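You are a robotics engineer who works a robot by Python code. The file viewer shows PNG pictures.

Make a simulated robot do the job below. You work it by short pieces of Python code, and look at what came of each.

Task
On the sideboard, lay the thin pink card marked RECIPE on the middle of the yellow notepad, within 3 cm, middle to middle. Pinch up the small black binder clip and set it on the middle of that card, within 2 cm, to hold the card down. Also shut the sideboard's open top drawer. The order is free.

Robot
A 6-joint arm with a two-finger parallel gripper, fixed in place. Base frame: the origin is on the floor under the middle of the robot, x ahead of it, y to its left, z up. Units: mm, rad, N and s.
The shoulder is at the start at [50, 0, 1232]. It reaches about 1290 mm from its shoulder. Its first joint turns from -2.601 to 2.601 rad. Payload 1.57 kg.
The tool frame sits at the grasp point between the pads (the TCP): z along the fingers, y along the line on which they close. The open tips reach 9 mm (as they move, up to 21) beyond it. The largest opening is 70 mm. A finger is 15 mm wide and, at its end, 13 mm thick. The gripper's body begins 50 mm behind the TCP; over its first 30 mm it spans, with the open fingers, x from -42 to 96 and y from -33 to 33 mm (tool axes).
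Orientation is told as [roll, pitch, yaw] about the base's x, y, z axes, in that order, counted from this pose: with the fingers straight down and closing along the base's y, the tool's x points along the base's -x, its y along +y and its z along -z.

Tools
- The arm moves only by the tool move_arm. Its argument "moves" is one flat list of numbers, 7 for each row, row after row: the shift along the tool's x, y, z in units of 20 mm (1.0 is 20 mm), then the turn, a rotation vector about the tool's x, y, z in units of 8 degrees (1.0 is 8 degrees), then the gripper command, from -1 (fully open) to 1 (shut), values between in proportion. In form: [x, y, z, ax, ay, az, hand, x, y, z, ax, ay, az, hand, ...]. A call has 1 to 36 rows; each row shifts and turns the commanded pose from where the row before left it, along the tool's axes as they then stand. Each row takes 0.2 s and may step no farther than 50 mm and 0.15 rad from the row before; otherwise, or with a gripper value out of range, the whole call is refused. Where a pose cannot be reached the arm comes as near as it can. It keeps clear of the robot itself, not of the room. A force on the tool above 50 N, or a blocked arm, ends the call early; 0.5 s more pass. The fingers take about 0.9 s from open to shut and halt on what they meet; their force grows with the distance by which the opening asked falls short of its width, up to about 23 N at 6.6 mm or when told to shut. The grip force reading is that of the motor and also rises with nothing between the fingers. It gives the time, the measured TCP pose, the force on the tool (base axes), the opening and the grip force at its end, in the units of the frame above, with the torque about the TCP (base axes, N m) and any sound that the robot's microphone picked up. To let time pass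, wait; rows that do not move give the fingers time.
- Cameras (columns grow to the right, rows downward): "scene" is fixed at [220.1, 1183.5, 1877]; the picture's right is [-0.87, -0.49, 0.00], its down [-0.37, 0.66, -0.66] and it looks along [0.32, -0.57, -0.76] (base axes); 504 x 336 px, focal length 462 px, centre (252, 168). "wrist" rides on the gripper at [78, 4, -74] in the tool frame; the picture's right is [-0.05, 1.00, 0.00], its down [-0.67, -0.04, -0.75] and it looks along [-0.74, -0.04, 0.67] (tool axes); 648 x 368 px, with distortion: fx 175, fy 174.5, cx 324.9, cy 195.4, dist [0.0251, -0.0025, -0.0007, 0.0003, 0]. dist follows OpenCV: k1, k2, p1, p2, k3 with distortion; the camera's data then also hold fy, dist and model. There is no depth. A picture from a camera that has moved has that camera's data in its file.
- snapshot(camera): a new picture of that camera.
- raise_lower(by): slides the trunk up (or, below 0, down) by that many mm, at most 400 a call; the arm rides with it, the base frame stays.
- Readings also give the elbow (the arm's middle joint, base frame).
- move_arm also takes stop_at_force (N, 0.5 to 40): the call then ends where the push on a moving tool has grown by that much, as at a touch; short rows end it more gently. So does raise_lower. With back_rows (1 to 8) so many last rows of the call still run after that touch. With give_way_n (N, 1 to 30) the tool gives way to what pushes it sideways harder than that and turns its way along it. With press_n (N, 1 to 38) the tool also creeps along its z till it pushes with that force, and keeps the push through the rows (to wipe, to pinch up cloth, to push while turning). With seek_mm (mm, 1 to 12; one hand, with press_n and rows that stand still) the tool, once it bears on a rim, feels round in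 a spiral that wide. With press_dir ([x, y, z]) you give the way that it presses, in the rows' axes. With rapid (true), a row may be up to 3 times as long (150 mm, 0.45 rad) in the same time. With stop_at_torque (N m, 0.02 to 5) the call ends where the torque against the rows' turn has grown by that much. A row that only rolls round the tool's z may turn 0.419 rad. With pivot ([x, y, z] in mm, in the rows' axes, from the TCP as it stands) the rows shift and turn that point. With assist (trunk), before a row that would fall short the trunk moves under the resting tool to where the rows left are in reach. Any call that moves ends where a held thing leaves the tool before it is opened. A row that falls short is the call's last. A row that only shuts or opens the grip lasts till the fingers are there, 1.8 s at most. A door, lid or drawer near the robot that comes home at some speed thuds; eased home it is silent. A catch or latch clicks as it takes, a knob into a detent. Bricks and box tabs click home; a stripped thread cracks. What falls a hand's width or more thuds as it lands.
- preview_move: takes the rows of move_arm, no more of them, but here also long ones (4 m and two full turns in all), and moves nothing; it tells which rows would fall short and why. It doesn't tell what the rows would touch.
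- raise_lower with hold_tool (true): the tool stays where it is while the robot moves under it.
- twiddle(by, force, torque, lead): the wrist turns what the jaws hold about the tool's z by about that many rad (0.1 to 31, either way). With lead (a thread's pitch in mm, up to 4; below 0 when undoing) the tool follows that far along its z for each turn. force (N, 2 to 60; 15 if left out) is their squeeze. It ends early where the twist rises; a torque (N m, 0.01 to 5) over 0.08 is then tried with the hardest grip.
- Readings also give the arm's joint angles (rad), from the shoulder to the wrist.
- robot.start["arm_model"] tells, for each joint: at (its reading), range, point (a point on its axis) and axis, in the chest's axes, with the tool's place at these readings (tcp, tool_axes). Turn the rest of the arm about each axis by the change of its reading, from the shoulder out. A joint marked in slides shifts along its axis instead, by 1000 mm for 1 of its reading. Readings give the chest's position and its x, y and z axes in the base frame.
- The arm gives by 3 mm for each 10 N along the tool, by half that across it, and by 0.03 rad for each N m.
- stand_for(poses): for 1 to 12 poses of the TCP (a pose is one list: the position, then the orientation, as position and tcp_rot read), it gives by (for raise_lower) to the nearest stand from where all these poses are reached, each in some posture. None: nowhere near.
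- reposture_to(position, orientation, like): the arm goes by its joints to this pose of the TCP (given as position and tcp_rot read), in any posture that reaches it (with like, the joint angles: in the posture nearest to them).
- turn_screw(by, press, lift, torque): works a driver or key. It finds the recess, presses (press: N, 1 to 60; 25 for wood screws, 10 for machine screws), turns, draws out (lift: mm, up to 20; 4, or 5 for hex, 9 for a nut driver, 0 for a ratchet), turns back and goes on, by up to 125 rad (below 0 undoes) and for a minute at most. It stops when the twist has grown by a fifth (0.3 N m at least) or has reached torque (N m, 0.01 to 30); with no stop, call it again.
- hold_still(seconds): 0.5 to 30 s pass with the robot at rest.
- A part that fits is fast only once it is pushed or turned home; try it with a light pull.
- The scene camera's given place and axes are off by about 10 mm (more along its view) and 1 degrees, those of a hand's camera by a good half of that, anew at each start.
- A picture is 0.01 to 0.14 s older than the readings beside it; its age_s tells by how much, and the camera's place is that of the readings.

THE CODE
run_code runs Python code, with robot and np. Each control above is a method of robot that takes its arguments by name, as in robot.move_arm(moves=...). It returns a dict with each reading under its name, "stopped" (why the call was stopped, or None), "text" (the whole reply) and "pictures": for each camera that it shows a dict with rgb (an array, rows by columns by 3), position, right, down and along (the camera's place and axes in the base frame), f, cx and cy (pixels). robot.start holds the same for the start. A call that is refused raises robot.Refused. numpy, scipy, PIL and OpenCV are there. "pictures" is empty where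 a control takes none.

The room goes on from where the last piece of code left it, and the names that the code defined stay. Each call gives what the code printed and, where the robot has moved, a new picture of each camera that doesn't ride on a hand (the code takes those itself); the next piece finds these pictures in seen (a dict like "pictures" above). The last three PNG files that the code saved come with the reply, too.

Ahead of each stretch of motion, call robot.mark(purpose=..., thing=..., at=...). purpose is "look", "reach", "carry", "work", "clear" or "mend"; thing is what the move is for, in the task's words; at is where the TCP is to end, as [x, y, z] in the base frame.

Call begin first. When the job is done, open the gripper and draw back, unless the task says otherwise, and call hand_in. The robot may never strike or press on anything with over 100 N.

Request:
begin()

```text
The code runs in /workdir/runs/start0.
time_s: 0.0
position: [120.3, 634.1, 1045.7]
tcp_rot: [0.001, 0.0, 0.001]
force: [-0.5, -0.3, -0.1]
moment: [0.04, 0.0, 0.03]
opening: 69.3
grasp_force: 0.1
joint angles: [-1.461, 0.0, 0.079, 0.079, 0.0, -1.571, 1.461]
elbow: [107.6, 533.7, 1232.8]
trunk travel left (down, up): [-727.0, 243.0]
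chest position: [-0.2, -1.3, 1232.2]
chest axes: [[1.0, 0.0004, 0.0001], [-0.0004, 1.0, -0.0001], [-0.0001, 0.0001, 1.0]]
at 0 s; pictures: scene
```

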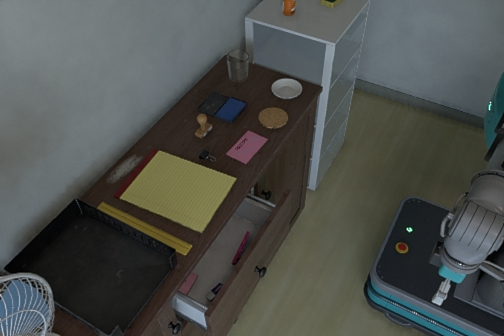

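```python
import numpy as np, cv2
from PIL import Image
s=robot.start
for k,v in s.items():
    if k not in('pictures',): print(k,':',v)
for k,p in s['pictures'].items():
    print(k,{a:b for a,b in p.items() if a!='rgb'})
r=robot.snapshot(camera='wrist')
print(r['text'])
w=r['pictures']['wrist']; print({a:b for a,b in w.items() if a!='rgb'})
Image.fromarray(w['rgb']).resize((1296,736),Image.LANCZOS).save('w.png')
sc=s['pictures']['scene']
Image.fromarray(sc['rgb']).resize((1512,1008),Image.LANCZOS).save('s.png')
```

```text
stopped : None
text : time_s: 0.0
position: [120.3, 634.1, 1045.7]
tcp_rot: [0.001, 0.0, 0.001]
force: [-0.5, -0.3, -0.1]
moment: [0.04, 0.0, 0.03]
opening: 69.3
grasp_force: 0.1
joint angles: [-1.461, 0.0, 0.079, 0.079, 0.0, -1.571, 1.461]
elbow: [107.6, 533.7, 1232.8]
trunk travel left (down, up): [-727.0, 243.0]
chest position: [-0.2, -1.3, 1232.2]
chest axes: [[1.0, 0.0004, 0.0001], [-0.0004, 1.0, -0.0001], [-0.0001, 0.0001, 1.0]]
time_s : 0.0
position : [120.3, 634.1, 1045.7]
tcp_rot : [0.001, 0.0, 0.001]
force : [-0.5, -0.3, -0.1]
moment : [0.04, 0.0, 0.03]
opening : 69.3
grasp_force : 0.1
joint angles : [-1.461, 0.0, 0.079, 0.079, 0.0, -1.571, 1.461]
elbow : [107.6, 533.7, 1232.8]
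trunk travel left (down, up) : [-727.0, 243.0]
chest position : [-0.2, -1.3, 1232.2]
chest axes : [[1.0, 0.0004, 0.0001], [-0.0004, 1.0, -0.0001], [-0.0001, 0.0001, 1.0]]
arm_model : {'at': [-1.46067, 0.0, 0.07871, 0.07871, -0.00017, -1.57027, 1.46032], 'range': [[-2.56563, 2.56563], [0.0, 0.0], [0.0, 0.31416], [0.0, 0.31416], [-2.86234, 2.86234], [-2.00713, 2.00713], [-3.00197, 3.00197]], 'point': [[50.1, -0.1, -109.8], [50.1, -0.1, 0.2], [98.3, 435.9, 0.2], [109.2, 534.1, 0.2], [109.2, 534.1, 0.2], [120.2, 633.4, 0.2], [120.2, 633.5, -64.8]], 'axis': [[-0.0001, 0.0001, -1.0], [0.0, 0.0, 0.0], [0.11, 0.9939, 0.0001], [0.11, 0.9939, 0.0001], [0.11, 0.9939, 0.0001], [0.9939, -0.11, 0.0001], [0.0002, 0.0006, -1.0]], 'slides': [False, False, True, True, False, False, False], 'tcp': [120.2, 633.6, -185.9], 'tool_axes': [[-1.0, -0.0004, -0.0002], [-0.0004, 1.0, 0.0006], [0.0002, 0.0006, -1.0]]}
scene {'position': array([ 220.1, 1183.5, 1877. ]), 'right': array([-0.8704, -0.4924,  0.    ]), 'down': array([-0.3721,  0.6577, -0.655 ]), 'along': array([ 0.3225, -0.57  , -0.7557]), 'f': 461.6, 'cx': 252.0, 'cy': 168.0, 'age_s': 0.086}
wrist {'position': array([  39.4,  637.9, 1120.2]), 'right': array([5.310e-02, 9.986e-01, 5.000e-04]), 'down': array([ 0.6662, -0.0358,  0.7449]), 'along': array([ 0.7439, -0.0391, -0.6673]), 'f': 175.0, 'cx': 324.9, 'cy': 195.4, 'fy': 174.5, 'dist': array([ 0.0251, -0.0025, -0.0007,  0.0003,  0.    ]), 'model': 'radial', 'age_s': 0.037}
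taken
{'position': array([  39.4,  637.9, 1120.2]), 'right': array([5.310e-02, 9.986e-01, 5.000e-04]), 'down': array([ 0.6662, -0.0358,  0.7449]), 'along': array([ 0.7439, -0.0391, -0.6673]), 'f': 175.0, 'cx': 324.9, 'cy': 195.4, 'fy': 174.5, 'dist': array([ 0.0251, -0.0025, -0.0007,  0.0003,  0.    ]), 'model': 'radial', 'age_s': 0.037}
at 0 s; pictures: w.png, s.png
```

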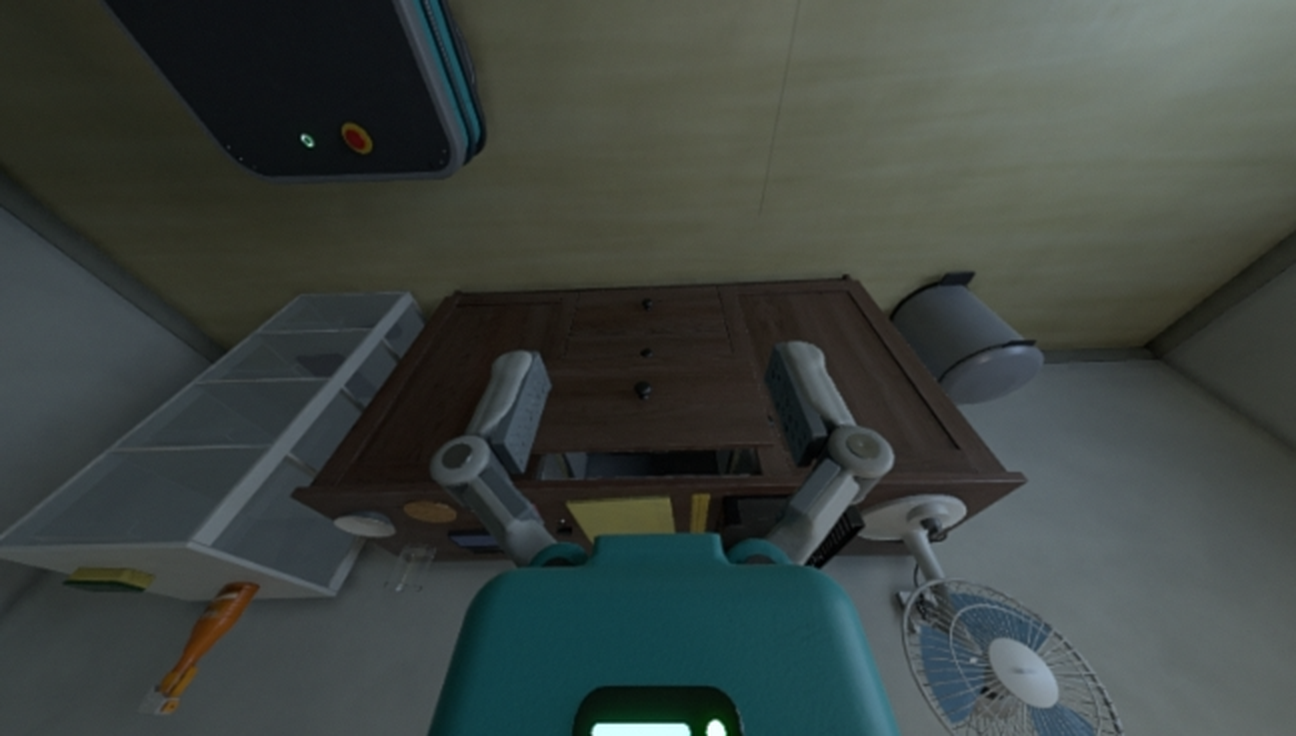

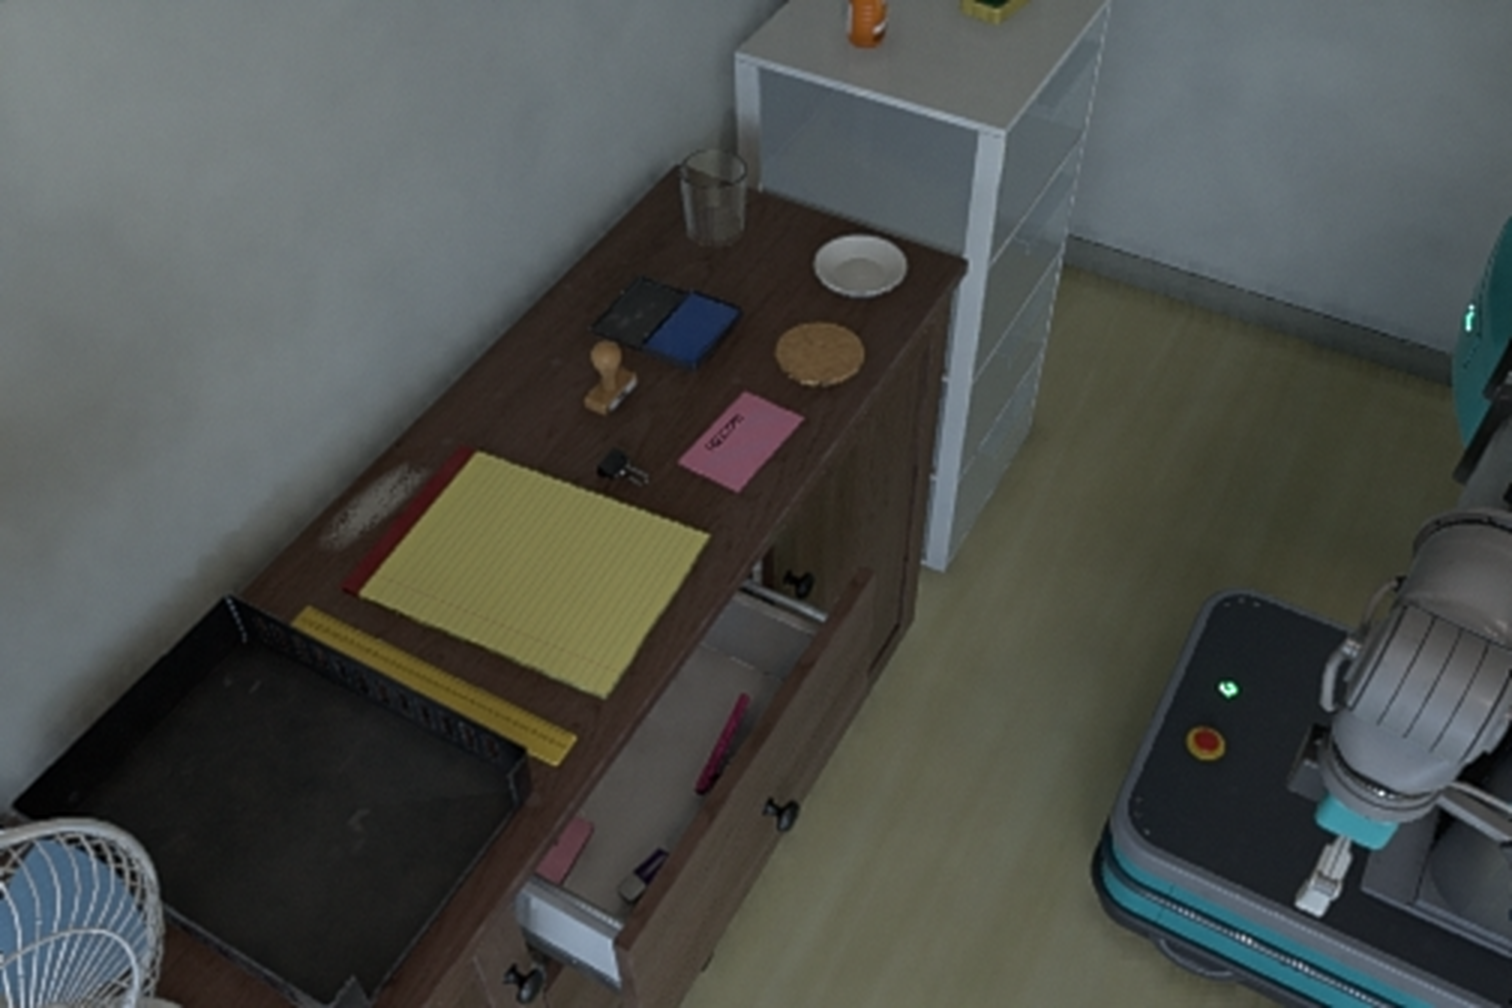

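```python
from scipy.spatial.transform import Rotation as R
def ray(c,u,v):
    if 'dist' in c and c['dist'] is not None:
        K=np.array([[c['f'],0,c['cx']],[0,c['fy'],c['cy']],[0,0,1.]])
        x,y=cv2.undistortPointsIter(np.array([[[u,v]]],float),K,np.array(c['dist'],float),None,None,(3,100,1e-9))[0,0]
    else:
        x=(u-c['cx'])/c['f']; y=(v-c['cy'])/c['f']
    d=np.array(c['along'])+x*np.array(c['right'])+y*np.array(c['down'])
    return np.array(c['position'],float),d/np.linalg.norm(d)
def onz(c,u,v,z):
    o,d=ray(c,u,v); return o+d*(z-o[2])/d[2]
def onx(c,u,v,x):
    o,d=ray(c,u,v); return o+d*(x-o[0])/d[0]
def tri(*rs):
    A=np.zeros((3,3));b=np.zeros(3)
    for o,d in rs:
        M=np.eye(3)-np.outer(d,d);A+=M;b+=M@o
    p=np.linalg.solve(A,b)
    return p,[round(float(np.linalg.norm(np.cross(p-o,d))),1) for o,d in rs]
def proj(c,p):
    q=np.array(p,float)-c['position']
    x=q@c['right']/(q@c['along']);y=q@c['down']/(q@c['along'])
    if 'dist' in c:
        k1,k2,p1,p2,k3=c['dist'];r2=x*x+y*y;k=1+k1*r2+k2*r2*r2+k3*r2**3
        x,y=x*k+2*p1*x*y+p2*(r2+2*x*x),y*k+p1*(r2+2*y*y)+2*p2*x*y
        return np.array([c['cx']+c['f']*x,c['cy']+c['fy']*y])
    return np.array([c['cx']+c['f']*x,c['cy']+c['f']*y])
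from PIL import ImageDraw
def crop(c,box,name,k=8,g=0.7,pts=()):
    a=(255*(c['rgb']/255.)**g).astype(np.uint8)
    im=Image.fromarray(a).crop(box); im=im.resize((im.width*k,im.height*k),Image.BICUBIC)
    d=ImageDraw.Draw(im)
    st=10 if k>=5 else 20 if k>=3 else 50
    for u in range((box[0]//st+1)*st,box[2],st):
        X=(u-box[0]+.5)*k; d.line([X,0,X,8],fill='cyan'); d.text((X+2,8),str(u),fill='cyan')
    for v in range((box[1]//st+1)*st,box[3],st):
        Y=(v-box[1]+.5)*k; d.line([0,Y,8,Y],fill='cyan'); d.text((10,Y-4),str(v),fill='cyan')
    for p in pts:
        X=(p[0]-box[0]+.5)*k;Y=(p[1]-box[1]+.5)*k; d.ellipse([X-3,Y-3,X+3,Y+3],outline='lime')
    im.save(name)
np.set_printoptions(precision=2,suppress=True)
w0=w; sc0=sc
crop(sc,(180,90,300,190),'a.png',10)
crop(w,(130,160,400,300),'b.png',5)
crop(sc,(100,140,300,336),'c.png',6)
print(tri(ray(w,146.5,247),ray(sc,322,87.5)))
print(tri(ray(w,321.5,195),ray(sc,261.5,271.5)))
print(tri(ray(w,283,250),ray(sc,236.3,178.5)))
print(tri(ray(w,334.5,248),ray(sc,202,231.5)))
print(tri(ray(w,215,255.5),ray(sc,273,117.5)))
```

```text
(array([644.67, -77.96, 810.9 ]), [0.4, 0.4])
(array([515.23, 605.52, 685.48]), [6.6, 6.6])
(array([694.25, 438.72, 815.33]), [2.6, 2.6])
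(array([680.14, 644.82, 817.61]), [4.5, 4.5])
(array([720.86, 152.26, 818.55]), [2.4, 2.4])
at 0 s; pictures: a.png, b.png, c.png
```

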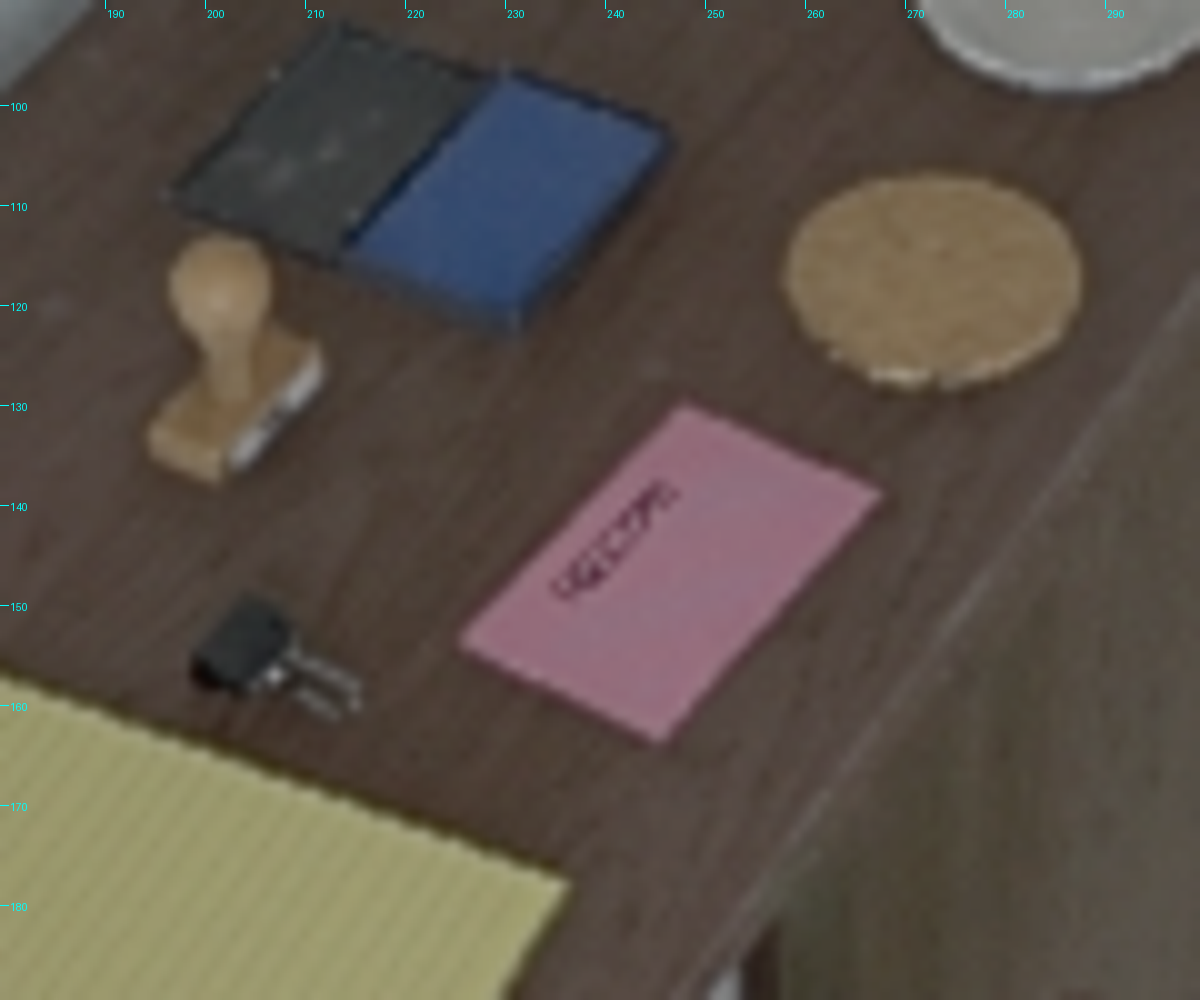

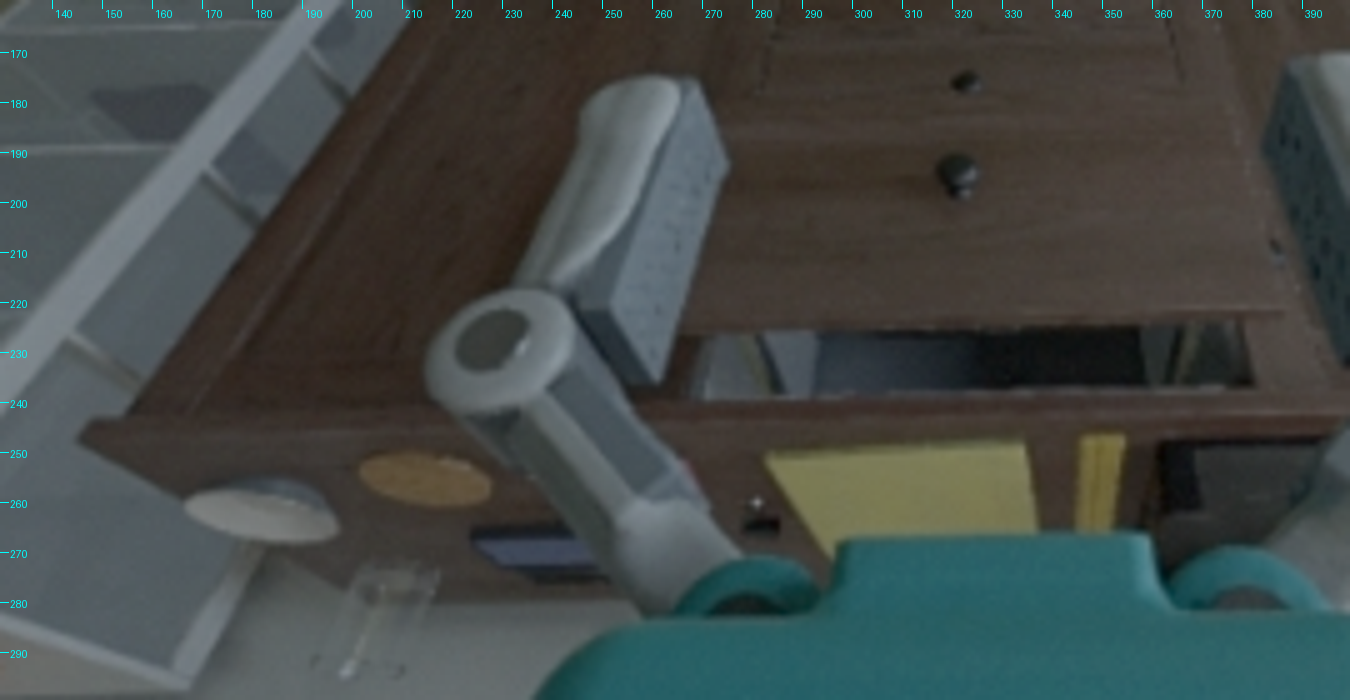

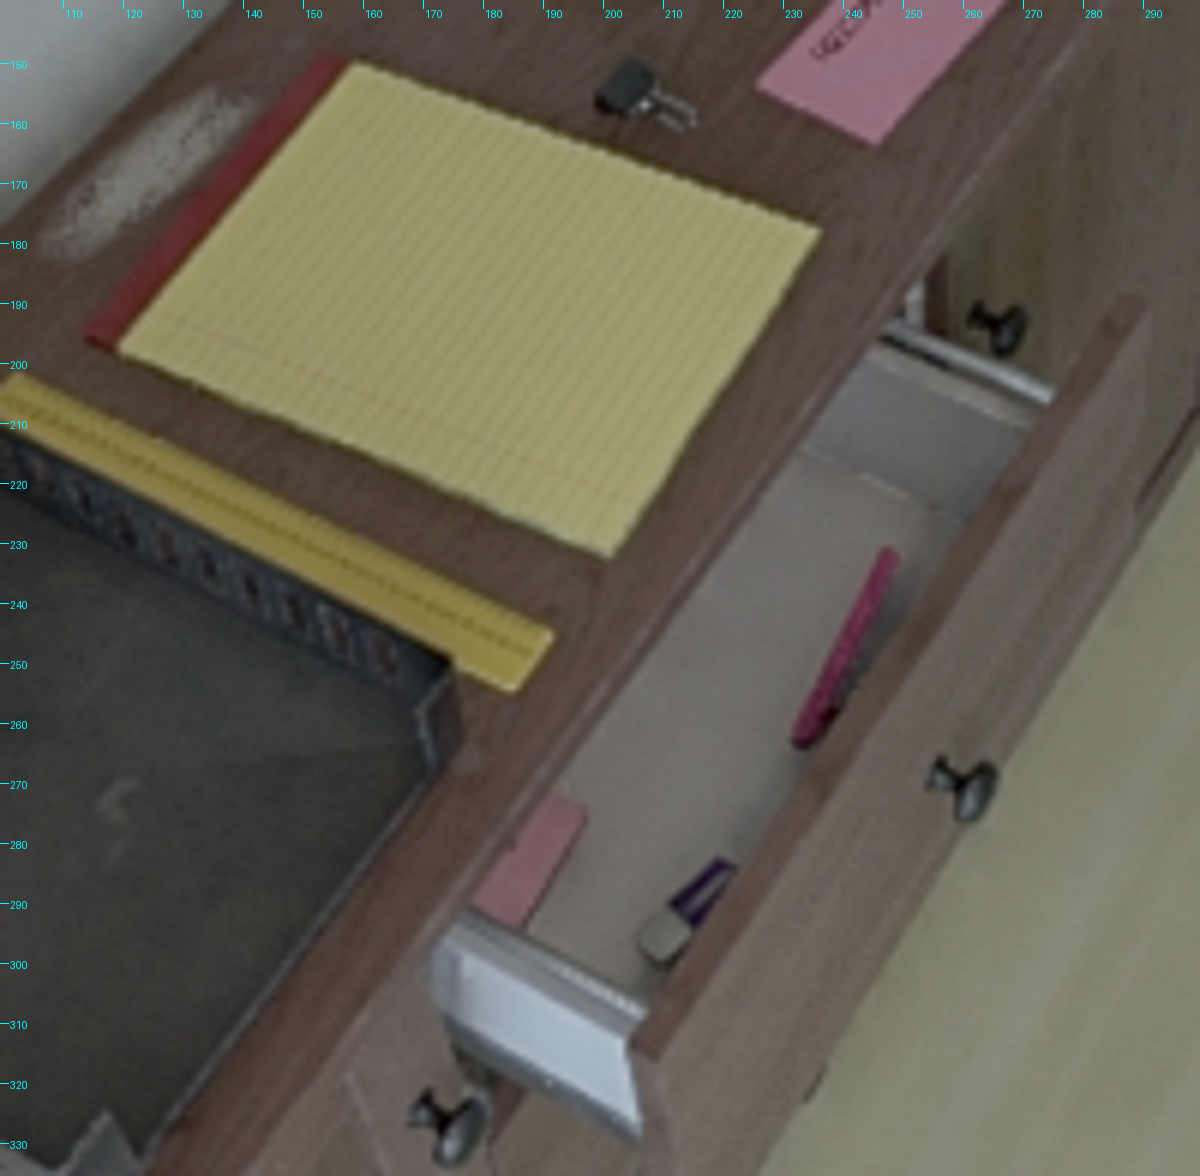

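```python
Z=812
card=[onz(sc,*p,Z) for p in [(247.8,129.3),(268,138.7),(245.7,164),(225.3,153.6)]]
print(np.array(card),np.mean(card,0),[np.linalg.norm(card[i]-card[i-1]) for i in range(4)])
pad=[onz(sc,*p,Z+6) for p in [(154,148),(236.7,177.7),(201.4,232.3),(113.3,195.5)]]
print(np.array(pad),np.mean(pad,0),[np.linalg.norm(pad[i]-pad[i-1]) for i in range(4)])
print('clip',onz(sc,203.7,153.6,Z+6),onz(sc,214.5,160,Z+3))
print('edge',[onz(sc,*p,Z) for p in [(322,87.5),(290,131),(259,173),(200,255),(165,304)]])
print('edge w',[onz(w,*p,Z) for p in [(146,247),(200,246),(300,243.5),(390,242),(513,240.5)]])
print('stamp',onz(sc,202.5,131,Z),'coaster',onz(sc,273,117.5,Z+4))
print('drawer top corner',tri(ray(w,386.5,222),ray(sc,207,315)))
for z in (750,760,770):print([onz(sc,*p,z) for p in [(209,316),(290.5,189.5)]])
print(robot.stand_for(poses=[[690,290,830,0,0,0],[830,560,830,0,0,0]]))
```

```text
[[769.66 240.27 812.  ]
 [691.29 245.72 812.  ]
 [699.48 375.58 812.  ]
 [776.96 369.42 812.  ]] [734.35 307.75 812.  ] [np.float64(129.35551629136964), np.float64(78.5590319830333), np.float64(130.10974742658112), np.float64(77.72616580502813)]
[[982.2  464.28 818.  ]
 [692.9  440.5  818.  ]
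 [677.84 652.83 818.  ]
 [968.81 673.32 818.  ]] [830.44 557.73 818.  ] [np.float64(209.46499537521055), np.float64(290.28446881745697), np.float64(212.85875031370077), np.float64(291.69213744602615)]
clip [832.49 407.19 818.  ] [790.31 411.06 815.  ]
edge [array([644.12, -77.24, 812.  ]), array([645.18, 179.  , 812.  ]), array([646.31, 387.2 , 812.  ]), array([644.6 , 710.36, 812.  ]), array([643.23, 865.33, 812.  ])]
edge w [array([642.08, -76.35, 812.  ]), array([648.52, 126.7 , 812.  ]), array([652.41, 510.73, 812.  ]), array([657.48, 848.79, 812.  ]), array([ 662.72, 1280.4 ,  812.  ])]
stamp [895.06 320.36 812.  ] coaster [722.04 153.04 816.  ]
drawer top corner (array([550.52, 824.78, 787.72]), [6.4, 6.4])
[array([551.86, 817.92, 750.  ]), array([553.48, 351.47, 750.  ])]
[array([548.91, 821.17, 760.  ]), array([550.53, 358.85, 760.  ])]
[array([545.97, 824.41, 770.  ]), array([547.57, 366.23, 770.  ])]
{'stopped': None, 'text': 'by: None', 'by': None, 'pictures': {}}
at 0 s; pictures: scene
```

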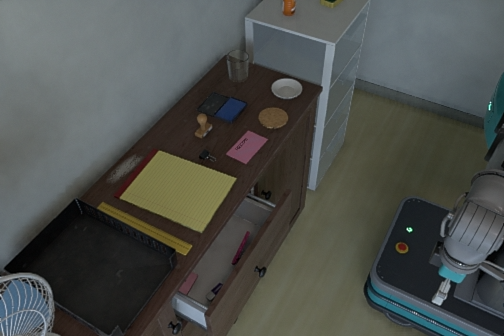

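```python
for rows in ([0,0,2,0,0,0,-1],[0,0,5,0,0,0,-1],[0,0,10,0,0,0,-1],[-25,-10,0,0,0,0,-1],[-25,-10,8,0,0,0,-1]):
    print(rows,robot.preview_move(moves=rows)['text'])
for P in ([[690,290,830,0,0,0]],[[830,560,830,0,0,0]],[[690,290,1045,0,0,0]],[[690,290,900,0,0,0]],[[690,290,845,0,0,0]]):
    print(P,robot.stand_for(poses=P)['text'])
```

```text
[0, 0, 2, 0, 0, 0, -1] would fall short: row 1 (row 1: the arm can't take that pose from this posture; short by 39.0 mm and 0.0 rad; no clear posture reaches the last pose from here; with assist the robot looks for a place from which the rows are in reach)
[0, 0, 5, 0, 0, 0, -1] would fall short: row 1 (row 1: the arm can't take that pose from this posture; short by 99.0 mm and 0.0 rad; the last pose is in reach with the trunk moved by -100.0 mm; with assist the robot looks for a place from which the rows are in reach)
[0, 0, 10, 0, 0, 0, -1] would fall short: row 1 (row 1: the arm can't take that pose from this posture; short by 199.0 mm and 0.0 rad; the last pose is in reach with the trunk moved by -200.0 mm; with assist the robot looks for a place from which the rows are in reach)
[-25, -10, 0, 0, 0, 0, -1] every row is in reach
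[-25, -10, 8, 0, 0, 0, -1] would fall short: row 1 (row 1: the arm can't take that pose from this posture; short by 558.0 mm and 0.0 rad; no clear posture reaches the last pose from here; with assist the robot looks for a place from which the rows are in reach)
[[690, 290, 830, 0, 0, 0]] by: None
[[830, 560, 830, 0, 0, 0]] by: None
[[690, 290, 1045, 0, 0, 0]] by: 0.0
[[690, 290, 900, 0, 0, 0]] by: None
[[690, 290, 845, 0, 0, 0]] by: -200.0
at 0 s; pictures: scene
```

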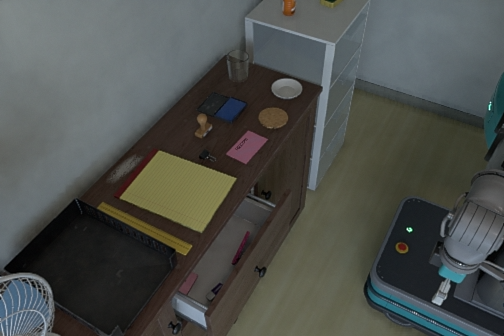

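```python
from scipy.spatial.transform import Slerp
R0=np.diag([-1.,1,-1]); L=186.1
def Rof(rpy): return R.from_euler('xyz',rpy).as_matrix()@R0
def rpyof(M): return R.from_matrix(M@R0).as_euler('xyz')
def Ry(a): return R.from_euler('y',a,degrees=True).as_matrix()
def Rz(a): return R.from_euler('z',a,degrees=True).as_matrix()
def Rx(a): return R.from_euler('x',a,degrees=True).as_matrix()
cur=dict(robot.start); grip=-1.0
def pose(): return np.array(cur['position'],float),Rof(cur['tcp_rot'])
def gof(op): return float(np.clip(1-2*op/70.,-1,1))
def plan(wps,g1=None,vmax=42,wmax=0.125,gspan=(0,1),ease=True,start=None,nmin=2):
    # wps: list of (tcp_xy, Rmat); wrist stays at its height
    p0,M0=start or pose(); W0=p0-L*M0[:,2]
    Ws=[W0];Ms=[M0]
    for xy,M in wps:
        Ws.append(np.array([xy[0]-L*M[0,2],xy[1]-L*M[1,2],W0[2]]));Ms.append(M)
    Ws=np.array(Ws); rot=R.from_matrix(np.array(Ms))
    t=[0]
    for i in range(1,len(Ws)):
        t.append(t[-1]+max(np.linalg.norm(Ws[i]+L*Ms[i][:,2]-Ws[i-1]-L*Ms[i-1][:,2])/vmax,np.linalg.norm(Ws[i]-Ws[i-1])/vmax,(rot[i-1].inv()*rot[i]).magnitude()/wmax,1e-3))
    from scipy.interpolate import PchipInterpolator
    Ps=Ws+L*np.array(Ms)[:,:,2]
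    f=PchipInterpolator(t,Ps[:,:2]); sl=Slerp(t,rot)
    def at(tt):
        M=sl(tt).as_matrix(); P=np.c_[f(tt),W0[2]+L*M[:,2,2]]; return P,M
    tt=np.linspace(0,t[-1],400); P,M=at(tt); W=P-L*M[:,:,2]; rr=R.from_matrix(M)
    c=np.r_[0,np.cumsum(np.maximum.reduce([np.linalg.norm(np.diff(P,axis=0),axis=1)/vmax,np.linalg.norm(np.diff(W,axis=0),axis=1)/vmax,(rr[:-1].inv()*rr[1:]).magnitude()/wmax])+1e-9)]
    n=nmin
    while True:
        v=np.array([min(1,(i+1)/3,(n-i)/3) if ease else 1 for i in range(n)],float)
        if v.sum()>=c[-1]:break
        n+=1
    ss=np.cumsum(v)/v.sum(); P,M=at(np.clip(np.interp(ss*c[-1],c,tt),0,t[-1]))
    rows=[];pp,MM=p0,M0
    if g1 is None:g1=grip
    for i in range(n):
        a=np.clip(((i+1)/n-gspan[0])/(gspan[1]-gspan[0]),0,1)
        rows+=list(MM.T@(P[i]-pp)/20)+list(R.from_matrix(MM.T@M[i]).as_rotvec(degrees=True)/8)+[grip+(g1-grip)*a]
        pp,MM=P[i],M[i]
    return [float(x) for x in rows],P,M
def go(rows,**k):
    global cur,grip
    cur=robot.move_arm(moves=rows,**k); grip=rows[-1]; print(cur['text']); return cur
def lift(by,**k):
    global cur
    cur=robot.raise_lower(by=float(by),**k); print(cur['text']); return cur
views=[(w0,np.array(robot.start['position']),Rof(robot.start['tcp_rot']))]
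def wsnap(name='w.png'):
    c=robot.snapshot(camera='wrist')['pictures']['wrist']; views.append((c,*pose()))
    crop(c,(0,0,648,368),name,2); print('view',len(views)-1); return c
Md=Ry(-58)@R0; print(Md)
rows,P,M=plan([((465,598),Md)],g1=1,gspan=(0.1,0.8))
print(len(rows)//7,P[-1],robot.preview_move(moves=rows)['text'])
print('chest for tip at 742:',742+207*np.cos(np.radians(58)))
```

```text
[[-0.53  0.    0.85]
 [ 0.    1.    0.  ]
 [-0.85  0.   -0.53]]
11 [ 465.    598.   1133.18] every row is in reach
chest for tip at 742: 851.6932876962734
at 0 s; pictures: scene
```

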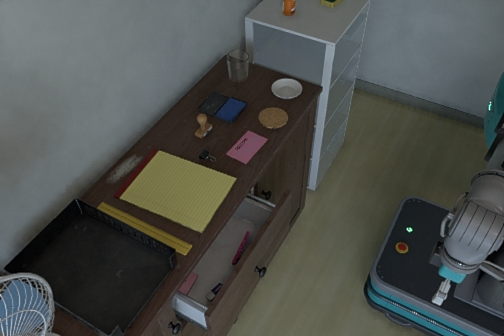

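```python
robot.mark(purpose='reach',thing="the sideboard's open top drawer",at=[465,598,753])
lift(-380)
rows,P,M=plan([((465,598),Md)],g1=1,gspan=(0.1,0.8))
pv=robot.preview_move(moves=rows)['text'];print(pv)
if pv.startswith('every'):
    go(rows); wsnap()
```

```text
time_s: 4.7
position: [119.6, 633.6, 664.4]
tcp_rot: [0.001, 0.0, 0.001]
force: [-0.3, 0.4, -0.8]
moment: [-0.04, 0.0, 0.0]
opening: 69.3
grasp_force: 0.1
joint angles: [-1.461, 0.0, 0.079, 0.079, 0.0, -1.571, 1.461]
elbow: [110.2, 530.0, 851.5]
trunk travel left (down, up): [-347.0, 623.0]
chest position: [-0.6, -0.0, 851.8]
chest axes: [[1.0, 0.0003, 0.0001], [-0.0003, 1.0, -0.0001], [-0.0001, 0.0001, 1.0]]
every row is in reach
time_s: 6.6
position: [345.5, 610.4, 705.3]
tcp_rot: [-0.001, -0.651, 0.0]
force: [0.4, -0.2, -0.4]
moment: [-0.02, 0.02, 0.03]
opening: 16.4
grasp_force: 0.1
joint angles: [-1.279, 0.0, 0.079, 0.079, -0.632, -1.396, 1.339]
elbow: [203.3, 510.8, 853.6]
out of reach, approached as far as the arm can: row 7 (row 7: the arm can't take that pose from this posture; short by 10.0 mm and 0.035 rad)
joints allow a turn about the tool's z of: [1.571, -4.189]
trunk travel left (down, up): [-347.0, 623.0]
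chest position: [0.3, 0.0, 852.6]
chest axes: [[1.0, 0.0003, 0.0], [-0.0003, 1.0, 0.0], [0.0, 0.0, 1.0]]
view 1
at 7 s; pictures: scene, w.png
```

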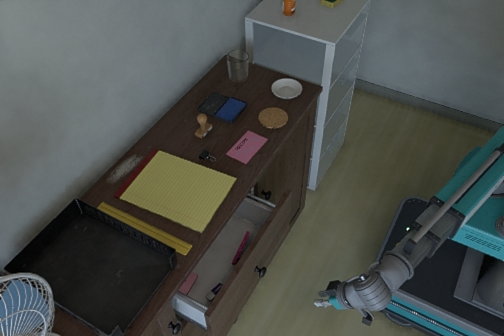

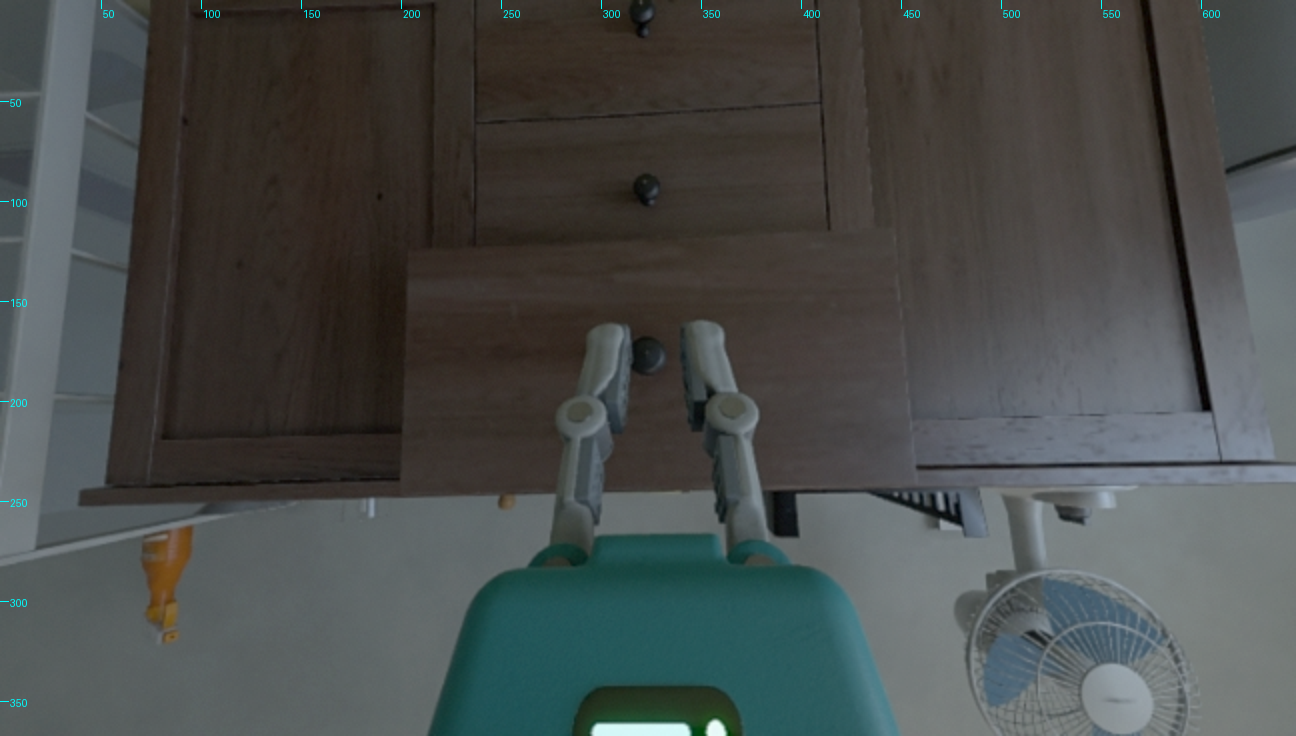

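```python
print(P); print([round(rpyof(m)[1],3) for m in M]); print(np.array(rows).reshape(-1,7))
p,Mc=pose(); print('wrist',p-L*Mc[:,2])
w1=views[1][0]
print('knob',tri(ray(w0,321.3,194),ray(w1,323,177)))
print('drawer TR',tri(ray(w0,386.5,222),ray(w1,457.5,244)))
print('top corner R',tri(ray(w0,146,247),ray(w1,40,252.5)))
print('knob2',tri(ray(w0,322.5,175.5),ray(w1,323,93)))
rows,P,M=plan([((465,598),Md)],g1=1,gspan=(0.0,0.5))
print(P);print(robot.preview_move(moves=rows)['text'])
print({k:v for k,v in cur.items() if k not in('pictures','text')})
```

```text
[[132.9  632.23 664.54]
 [159.47 629.49 665.67]
 [199.19 625.4  669.44]
 [238.61 621.33 675.6 ]
 [277.62 617.31 684.  ]
 [316.14 613.34 694.43]
 [354.13 609.43 706.66]
 [391.59 605.57 720.46]
 [428.53 601.76 735.61]
 [452.89 599.25 746.35]
 [465.   598.   751.88]]
[np.float64(-0.039), np.float64(-0.117), np.float64(-0.233), np.float64(-0.349), np.float64(-0.463), np.float64(-0.576), np.float64(-0.687), np.float64(-0.797), np.float64(-0.905), np.float64(-0.977), np.float64(-1.012)]
[[-0.66 -0.07 -0.01  0.   -0.28  0.   -1.  ]
 [-1.33 -0.14 -0.    0.   -0.56  0.   -0.77]
 [-1.99 -0.21  0.04  0.   -0.83  0.   -0.51]
 [-1.99 -0.2   0.16  0.   -0.83  0.   -0.25]
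 [-1.98 -0.2   0.27  0.   -0.82  0.    0.01]
 [-1.96 -0.2   0.39  0.   -0.81  0.    0.27]
 [-1.93 -0.2   0.52  0.   -0.8   0.    0.53]
 [-1.89 -0.19  0.65  0.   -0.79  0.    0.79]
 [-1.83 -0.19  0.79  0.   -0.78  0.    1.  ]
 [-1.17 -0.13  0.63  0.   -0.51  0.    1.  ]
 [-0.57 -0.06  0.35  0.   -0.25  0.    1.  ]]
wrist [232.73 610.59 853.34]
knob (array([542.15, 598.46, 661.19]), [1.0, 1.0])
drawer TR (array([558.79, 824.25, 785.57]), [2.6, 2.6])
top corner R (array([ 663.57, -102.41,  800.69]), [0.4, 0.4])
knob2 (array([646.38, 597.28, 435.44]), [3.7, 3.7])
[[355.68 609.34 708.84]
 [375.92 607.24 716.28]
 [405.96 604.13 728.27]
 [435.65 601.05 741.12]
 [455.25 599.01 750.11]
 [465.   598.   754.72]]
every row is in reach
{'stopped': None, 'time_s': 6.6, 'position': [345.5, 610.4, 705.3], 'tcp_rot': [-0.001, -0.651, 0.0], 'force': [0.4, -0.2, -0.4], 'moment': [-0.02, 0.02, 0.03], 'opening': 16.4, 'grasp_force': 0.1, 'joint angles': [-1.279, 0.0, 0.079, 0.079, -0.632, -1.396, 1.339], 'elbow': [203.3, 510.8, 853.6], 'out of reach, approached as far as the arm can': "row 7 (row 7: the arm can't take that pose from this posture; short by 10.0 mm and 0.035 rad)", "joints allow a turn about the tool's z of": [1.571, -4.189], 'trunk travel left (down, up)': [-347.0, 623.0], 'chest position': [0.3, 0.0, 852.6], 'chest axes': [[1.0, 0.0003, 0.0], [-0.0003, 1.0, 0.0], [0.0, 0.0, 1.0]]}
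at 7 s; pictures: scene
```

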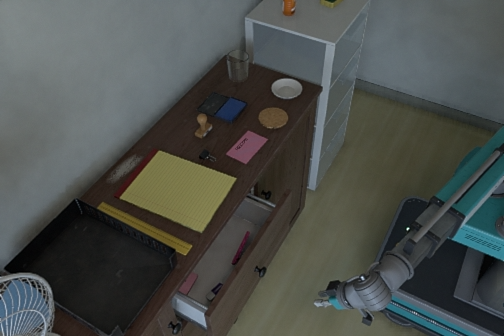

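```python
def ok(rows): return robot.preview_move(moves=rows)['text'].startswith('every')
def zlim(rows,Mend):
    out=[]
    for sgn in(1,-1):
        lo,hi=0,8
        for _ in range(7):
            m=(lo+hi)/2
            if ok(rows+list(map(float,Mend.T@np.array([0,0,sgn*m])/20))+[0,0,0,grip]):lo=m
            else:hi=m
        out.append(sgn*lo)
    return out
grip=0.53
p,Mc=pose()
print(zlim([],Mc))
for dz in(10,-10,20,-20):
    print(dz,robot.preview_move(moves=list(map(float,Mc.T@np.array([0,0,dz])/20))+[0,0,0,grip])['text'])
rows,P,M=plan([((465,598),Md)],g1=1,gspan=(0.0,0.5)); print(zlim(rows,M[-1]))
rows,P,M=plan([((300,598),R0)],g1=1,gspan=(0.0,0.5)); print(ok(rows),zlim(rows,M[-1]))
rows,P,M=plan([((465,598),Ry(-90)@R0)],g1=1,gspan=(0.0,0.5)); print(ok(rows),zlim(rows,M[-1]))
```

```text
[1.9375, -4.4375]
10 would fall short: row 1 (row 1: the arm can't take that pose from this posture; short by 11.0 mm and 0.0 rad; no clear posture reaches the last pose from here; with assist the robot looks for a place from which the rows are in reach)
-10 would fall short: row 1 (row 1: the arm can't take that pose from this posture; short by 9.0 mm and 0.0 rad; no clear posture reaches the last pose from here; with assist the robot looks for a place from which the rows are in reach)
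20 would fall short: row 1 (row 1: the arm can't take that pose from this posture; short by 21.0 mm and 0.0 rad; no clear posture reaches the last pose from here; with assist the robot looks for a place from which the rows are in reach)
-20 would fall short: row 1 (row 1: the arm can't take that pose from this posture; short by 18.0 mm and 0.0 rad; no clear posture reaches the last pose from here; it does with the tool turned by [-0.14, 0.192, -0.105] rad about the base axes; with assist the robot looks for a place from which the rows are in reach)
[0, 0]
False [0, 0]
False [0, 0]
at 7 s; pictures: scene
```

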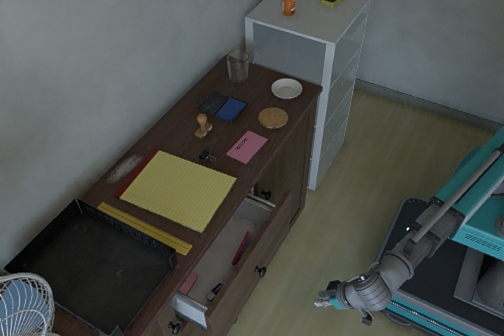

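```python
for tgt in [((465,598),Md),((300,598),R0),((465,598),Ry(-90)@R0)]:
    rows,P,M=plan([tgt],g1=1,gspan=(0.0,0.5)); print(len(rows)//7,robot.preview_move(moves=rows)['text'])
    print('  +0',robot.preview_move(moves=rows+[0,0,0,0,0,0,1])['text'])
def one(xy,M1,dz,Lx=186.1):
    p,Mc=pose(); z=p[2]-Lx*Mc[2,2]+Lx*M1[2,2]+dz
    return list(map(float,list(Mc.T@(np.array([*xy,z])-p)/20)+list(R.from_matrix(Mc.T@M1).as_rotvec(degrees=True)/8)+[1]))
for tgt in [((465,598),Md),((300,598),R0),((465,598),Ry(-90)@R0)]:
    for dz in(-20,-10,0,10,20):
        print(dz,robot.preview_move(moves=one(*tgt,dz))['text'][:130])
```

```text
6 would fall short: row 3 (row 3: the arm can't take that pose from this posture; short by 23.0 mm and 0.052 rad; no clear posture reaches the last pose from here; it does with the tool turned by [-0.14, 0.0, -0.227] rad about the base axes; with assist the robot looks for a place from which the rows are in reach)
  +0 would fall short: row 3 (row 3: the arm can't take that pose from this posture; short by 23.0 mm and 0.052 rad; no clear posture reaches the last pose from here; it does with the tool turned by [-0.14, 0.0, -0.227] rad about the base axes; with assist the robot looks for a place from which the rows are in reach)
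8 would fall short: row 3, 5, 7 (row 3: the arm can't take that pose from this posture; short by 10.0 mm and 0.105 rad; no clear posture reaches the last pose from here; with assist the robot looks for a place from which the rows are in reach)
  +0 would fall short: row 3, 5, 7 (row 3: the arm can't take that pose from this posture; short by 10.0 mm and 0.105 rad; no clear posture reaches the last pose from here; with assist the robot looks for a place from which the rows are in reach)
10 would fall short: row 4, 8 (row 4: the arm can't take that pose from this posture; short by 25.0 mm and 0.105 rad; no clear posture reaches the last pose from here; with assist the robot looks for a place from which the rows are in reach)
  +0 would fall short: row 4, 8 (row 4: the arm can't take that pose from this posture; short by 25.0 mm and 0.105 rad; no clear posture reaches the last pose from here; with assist the robot looks for a place from which the rows are in reach)
-20 would fall short: row 1 (row 1: the arm can't take that pose from this posture; short by 83.0 mm and 0.244 rad; no clear posture r
-10 would fall short: row 1 (row 1: the arm can't take that pose from this posture; short by 40.0 mm and 0.122 rad; no clear posture r
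0 would fall short: row 1 (row 1: the arm can't take that pose from this posture; short by 109.0 mm and 0.297 rad; no clear posture 
10 would fall short: row 1 (row 1: the arm can't take that pose from this posture; short by 124.0 mm and 0.332 rad; no clear posture 
20 would fall short: row 1 (row 1: the arm can't take that pose from this posture; short by 129.0 mm and 0.332 rad; no clear posture 
-20 would fall short: row 1 (row 1: the arm can't take that pose from this posture; short by 66.0 mm and 0.593 rad; no clear posture r
-10 would fall short: row 1 (row 1: the arm can't take that pose from this posture; short by 62.0 mm and 0.628 rad; no clear posture r
0 would fall short: row 1 (row 1: the arm can't take that pose from this posture; short by 57.0 mm and 0.628 rad; no clear posture r
10 would fall short: row 1 (row 1: the arm can't take that pose from this posture; short by 53.0 mm and 0.646 rad; no clear posture r
20 would fall short: row 1 (row 1: the arm can't take that pose from this posture; short by 49.0 mm and 0.646 rad; no clear posture r
-20 would fall short: row 1 (row 1: the arm can't take that pose from this posture; short by 161.0 mm and 0.82 rad; no clear posture r
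-10 would fall short: row 1 (row 1: the arm can't take that pose from this posture; short by 176.0 mm and 0.873 rad; no clear posture 
0 would fall short: row 1 (row 1: the arm can't take that pose from this posture; short by 184.0 mm and 0.873 rad; no clear posture 
10 would fall short: row 1 (row 1: the arm can't take that pose from this posture; short by 196.0 mm and 0.89 rad; no clear posture r
20 would fall short: row 1 (row 1: the arm can't take that pose from this posture; short by 205.0 mm and 0.908 rad; no clear posture
at 7 s; pictures: scene
```

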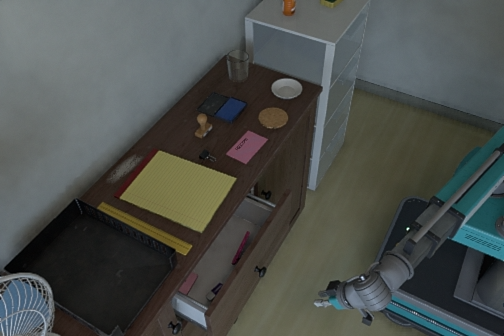

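```python
def withdz(rows,dz,M0=None):
    M0=pose()[1] if M0 is None else M0
    r=list(rows); d=M0.T@np.array([0,0,dz])/20
    for i in range(3): r[i]=float(r[i]+d[i])
    return r
print(robot.snapshot(camera='scene').keys())
for tgt in [((465,598),Md),((300,598),R0),((465,598),Ry(-90)@R0),((465,598),Mc)]:
    rows,P,M=plan([tgt],g1=1,gspan=(0.0,0.5))
    print([(float(dz),robot.preview_move(moves=withdz(rows,dz))['text'][:40].split('(')[0].replace('would fall short: ','').replace('every row is in reach','OK')) for dz in np.arange(-4,2.1,0.5)])
```

```text
dict_keys(['stopped', 'text', 'taken', 'pictures'])
[(-4.0, 'OK'), (-3.5, 'OK'), (-3.0, 'OK'), (-2.5, 'OK'), (-2.0, 'OK'), (-1.5, 'OK'), (-1.0, 'OK'), (-0.5, 'row 4 '), (0.0, 'row 3 '), (0.5, 'row 3, 6 '), (1.0, 'row 2 '), (1.5, 'row 2 '), (2.0, 'row 1 ')]
[(-4.0, 'OK'), (-3.5, 'OK'), (-3.0, 'OK'), (-2.5, 'OK'), (-2.0, 'OK'), (-1.5, 'OK'), (-1.0, 'row 5 '), (-0.5, 'row 4, 7 '), (0.0, 'row 3, 5, 7 '), (0.5, 'row 3, 5, 7 '), (1.0, 'row 2, 4, 6, 8 '), (1.5, 'row 2, 4, 6, 8 '), (2.0, 'row 4, 6 ')]
[(-4.0, 'OK'), (-3.5, 'OK'), (-3.0, 'OK'), (-2.5, 'OK'), (-2.0, 'OK'), (-1.5, 'OK'), (-1.0, 'OK'), (-0.5, 'row 5, 8 '), (0.0, 'row 4, 8 '), (0.5, 'row 3, 9 '), (1.0, 'row 2 '), (1.5, 'row 2 '), (2.0, 'row 1 ')]
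[(-4.0, 'OK'), (-3.5, 'OK'), (-3.0, 'OK'), (-2.5, 'OK'), (-2.0, 'OK'), (-1.5, 'row 4 '), (-1.0, 'row 3 '), (-0.5, 'row 3 '), (0.0, 'row 3 '), (0.5, 'row 2 '), (1.0, 'row 2 '), (1.5, 'row 1, 4 '), (2.0, 'row 1, 4 ')]
at 7 s; pictures: scene
```

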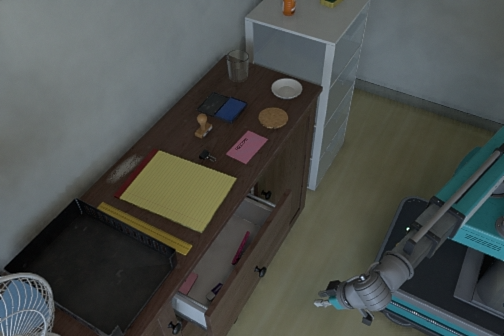

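```python
import re
def band(v,g=None,rng=np.arange(-14,14.1,0.5)):
    g=grip if g is None else g
    Mc=pose()[1]
    o=[float(dz) for dz in rng if ok(list(map(float,Mc.T@np.array([v[0],v[1],dz])/20))+[0,0,0,g])]
    return (o[0],o[-1],len(o)) if o else None
for v in[(0,0),(100,0),(200,0),(-100,0),(0,200)]:
    print(v,band(v),band(v,1.0))
```

```text
(0, 0) (-4.0, 1.5, 12) (-4.0, 1.5, 12)
(100, 0) (-5.0, -1.0, 9) (-5.0, -1.0, 9)
(200, 0) (-5.0, -1.0, 9) (-5.0, -1.0, 9)
(-100, 0) (-4.0, 0.5, 10) (-4.0, 0.5, 10)
(0, 200) (-4.0, 0.0, 9) (-4.0, 0.0, 9)
at 7 s; pictures: scene
```

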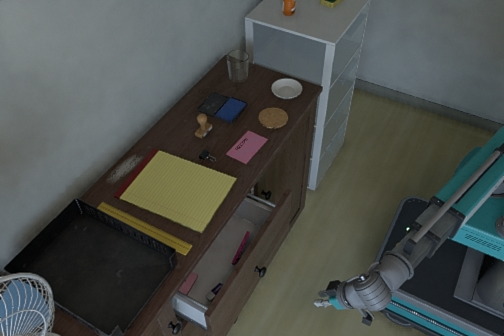

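```python
def centered(rows):
    rng=np.arange(-6,6.1,0.5)
    o=[float(dz) for dz in rng if ok(withdz(rows,dz))]
    if not o: raise Exception(robot.preview_move(moves=rows)['text'])
    dz=float(np.median(o)); print('band',o[0],o[-1],len(o),'rows',len(rows)//7)
    return withdz(rows,dz)
rows,P,M=plan([((505,598),Md)],g1=1,gspan=(0.0,0.5))
rows=centered(rows)
robot.mark(purpose='reach',thing="the sideboard's open top drawer",at=[505,598,753])
go(rows); w2=wsnap()
```

```text
band -4.0 -1.5 6 rows 6
time_s: 8.6
position: [503.9, 597.6, 754.2]
tcp_rot: [-0.003, -1.018, 0.002]
force: [-0.2, 0.6, 0.9]
moment: [-0.02, -0.01, 0.02]
opening: 0.0
grasp_force: 18.4
joint angles: [-1.11, 0.0, 0.093, 0.093, -0.969, -1.185, 1.316]
elbow: [301.9, 508.5, 851.3]
joints allow a turn about the tool's z of: [1.571, -4.189]
trunk travel left (down, up): [-347.0, 623.0]
chest position: [0.8, 0.1, 852.2]
chest axes: [[1.0, 0.0002, 0.0], [-0.0002, 1.0, -0.0001], [0.0, 0.0001, 1.0]]
view 2
at 9 s; pictures: scene, w.png
```

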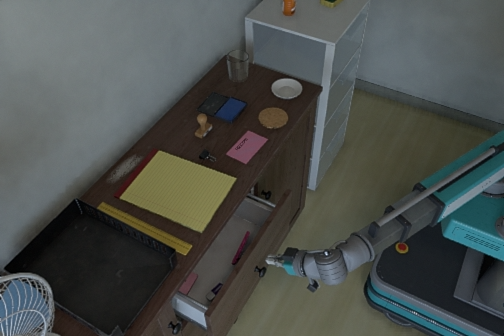

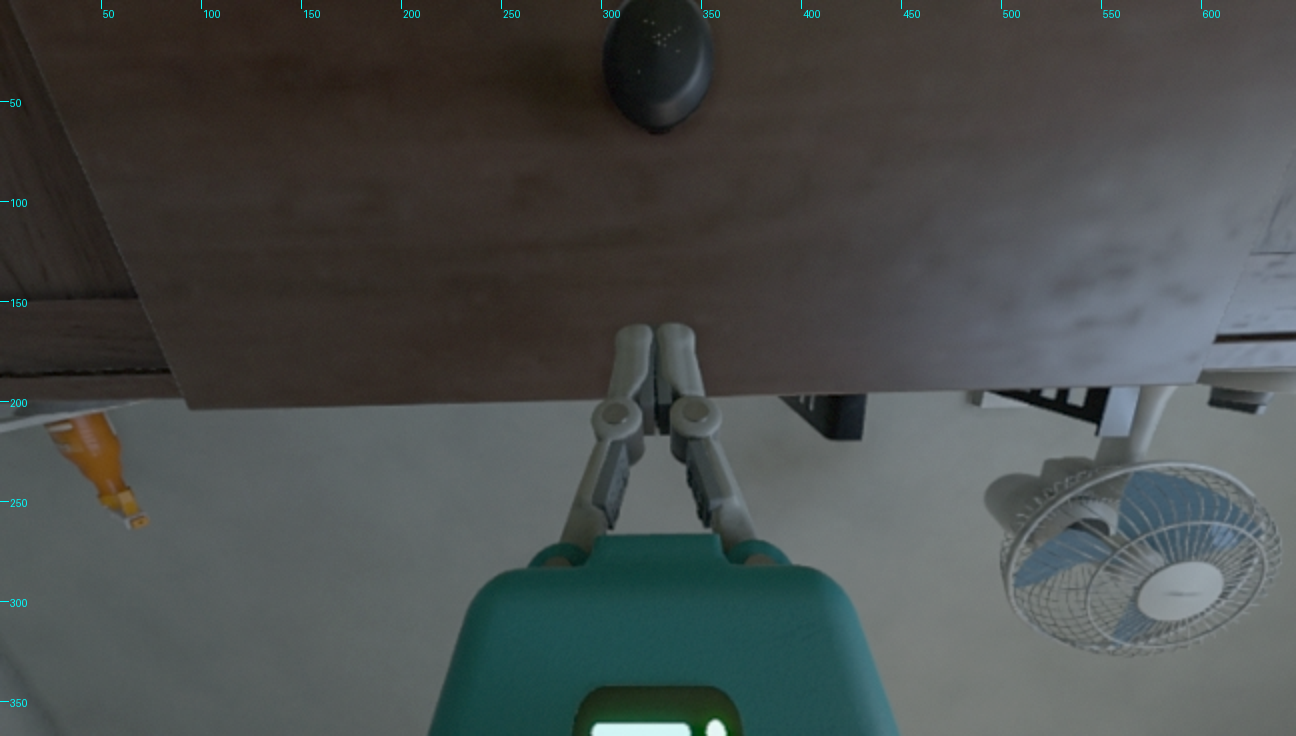

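```python
print('TL',tri(ray(w1,199.5,247.5),ray(w2,94,203.7)), tri(ray(w1,199.5,247.5),ray(w2,94,203.7),ray(sc,290.5,189.5)))
print('TR',tri(ray(w0,386.5,222),ray(w1,457.5,244),ray(w2,598.5,191)))
print('knob',tri(ray(w0,321.3,194),ray(w1,323,177),ray(w2,328.5,31)))
print('edge', [onx(w2,60,199,x) for x in (645,655,665)],[onx(w0,260,244.5,x) for x in (645,655,665)],[onx(w1,150,249.5,x) for x in (645,655,665)])
print('under', [onx(w2,60,186,x) for x in (655,665,675)],[onx(w1,150,240,x) for x in (655,665,675)])
print('2nd drawer bottom corners',tri(ray(w0,282.5,177.5),ray(w1,237.5,123)),tri(ray(w0,285.5,161),ray(w1,237.5,61)))
crop(seen['scene'],(230,220,350,310),'a.png',10,pts=[proj(sc,pose()[0]+21*pose()[1][:,2])])
```

```text
TL (array([560.37, 366.58, 778.43]), [2.5, 2.5]) (array([549.37, 374.56, 776.72]), [2.1, 5.4, 5.0])
TR (array([558.76, 825.64, 782.98]), [4.7, 2.3, 5.1])
knob (array([540.97, 599.52, 660.44]), [2.5, 0.9, 3.0])
edge [array([645.  , 196.76, 792.37]), array([655.  , 180.34, 795.  ]), array([665.  , 163.91, 797.64])] [array([645.  , 360.14, 815.23]), array([655.  , 355.56, 810.2 ]), array([665.  , 350.97, 805.16])] [array([645.  , 186.02, 798.4 ]), array([655.  , 175.52, 800.38]), array([665.  , 165.02, 802.36])]
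under [array([655.  , 190.23, 774.67]), array([665.  , 174.19, 776.51]), array([675.  , 158.15, 778.36])] [array([655.  , 174.28, 778.01]), array([665.  , 163.75, 779.46]), array([675.  , 153.22, 780.9 ])]
2nd drawer bottom corners (array([559.63, 428.34, 542.52]), [7.5, 7.5]) (array([584.78, 414.13, 390.73]), [8.7, 8.7])
at 9 s; pictures: a.png
```

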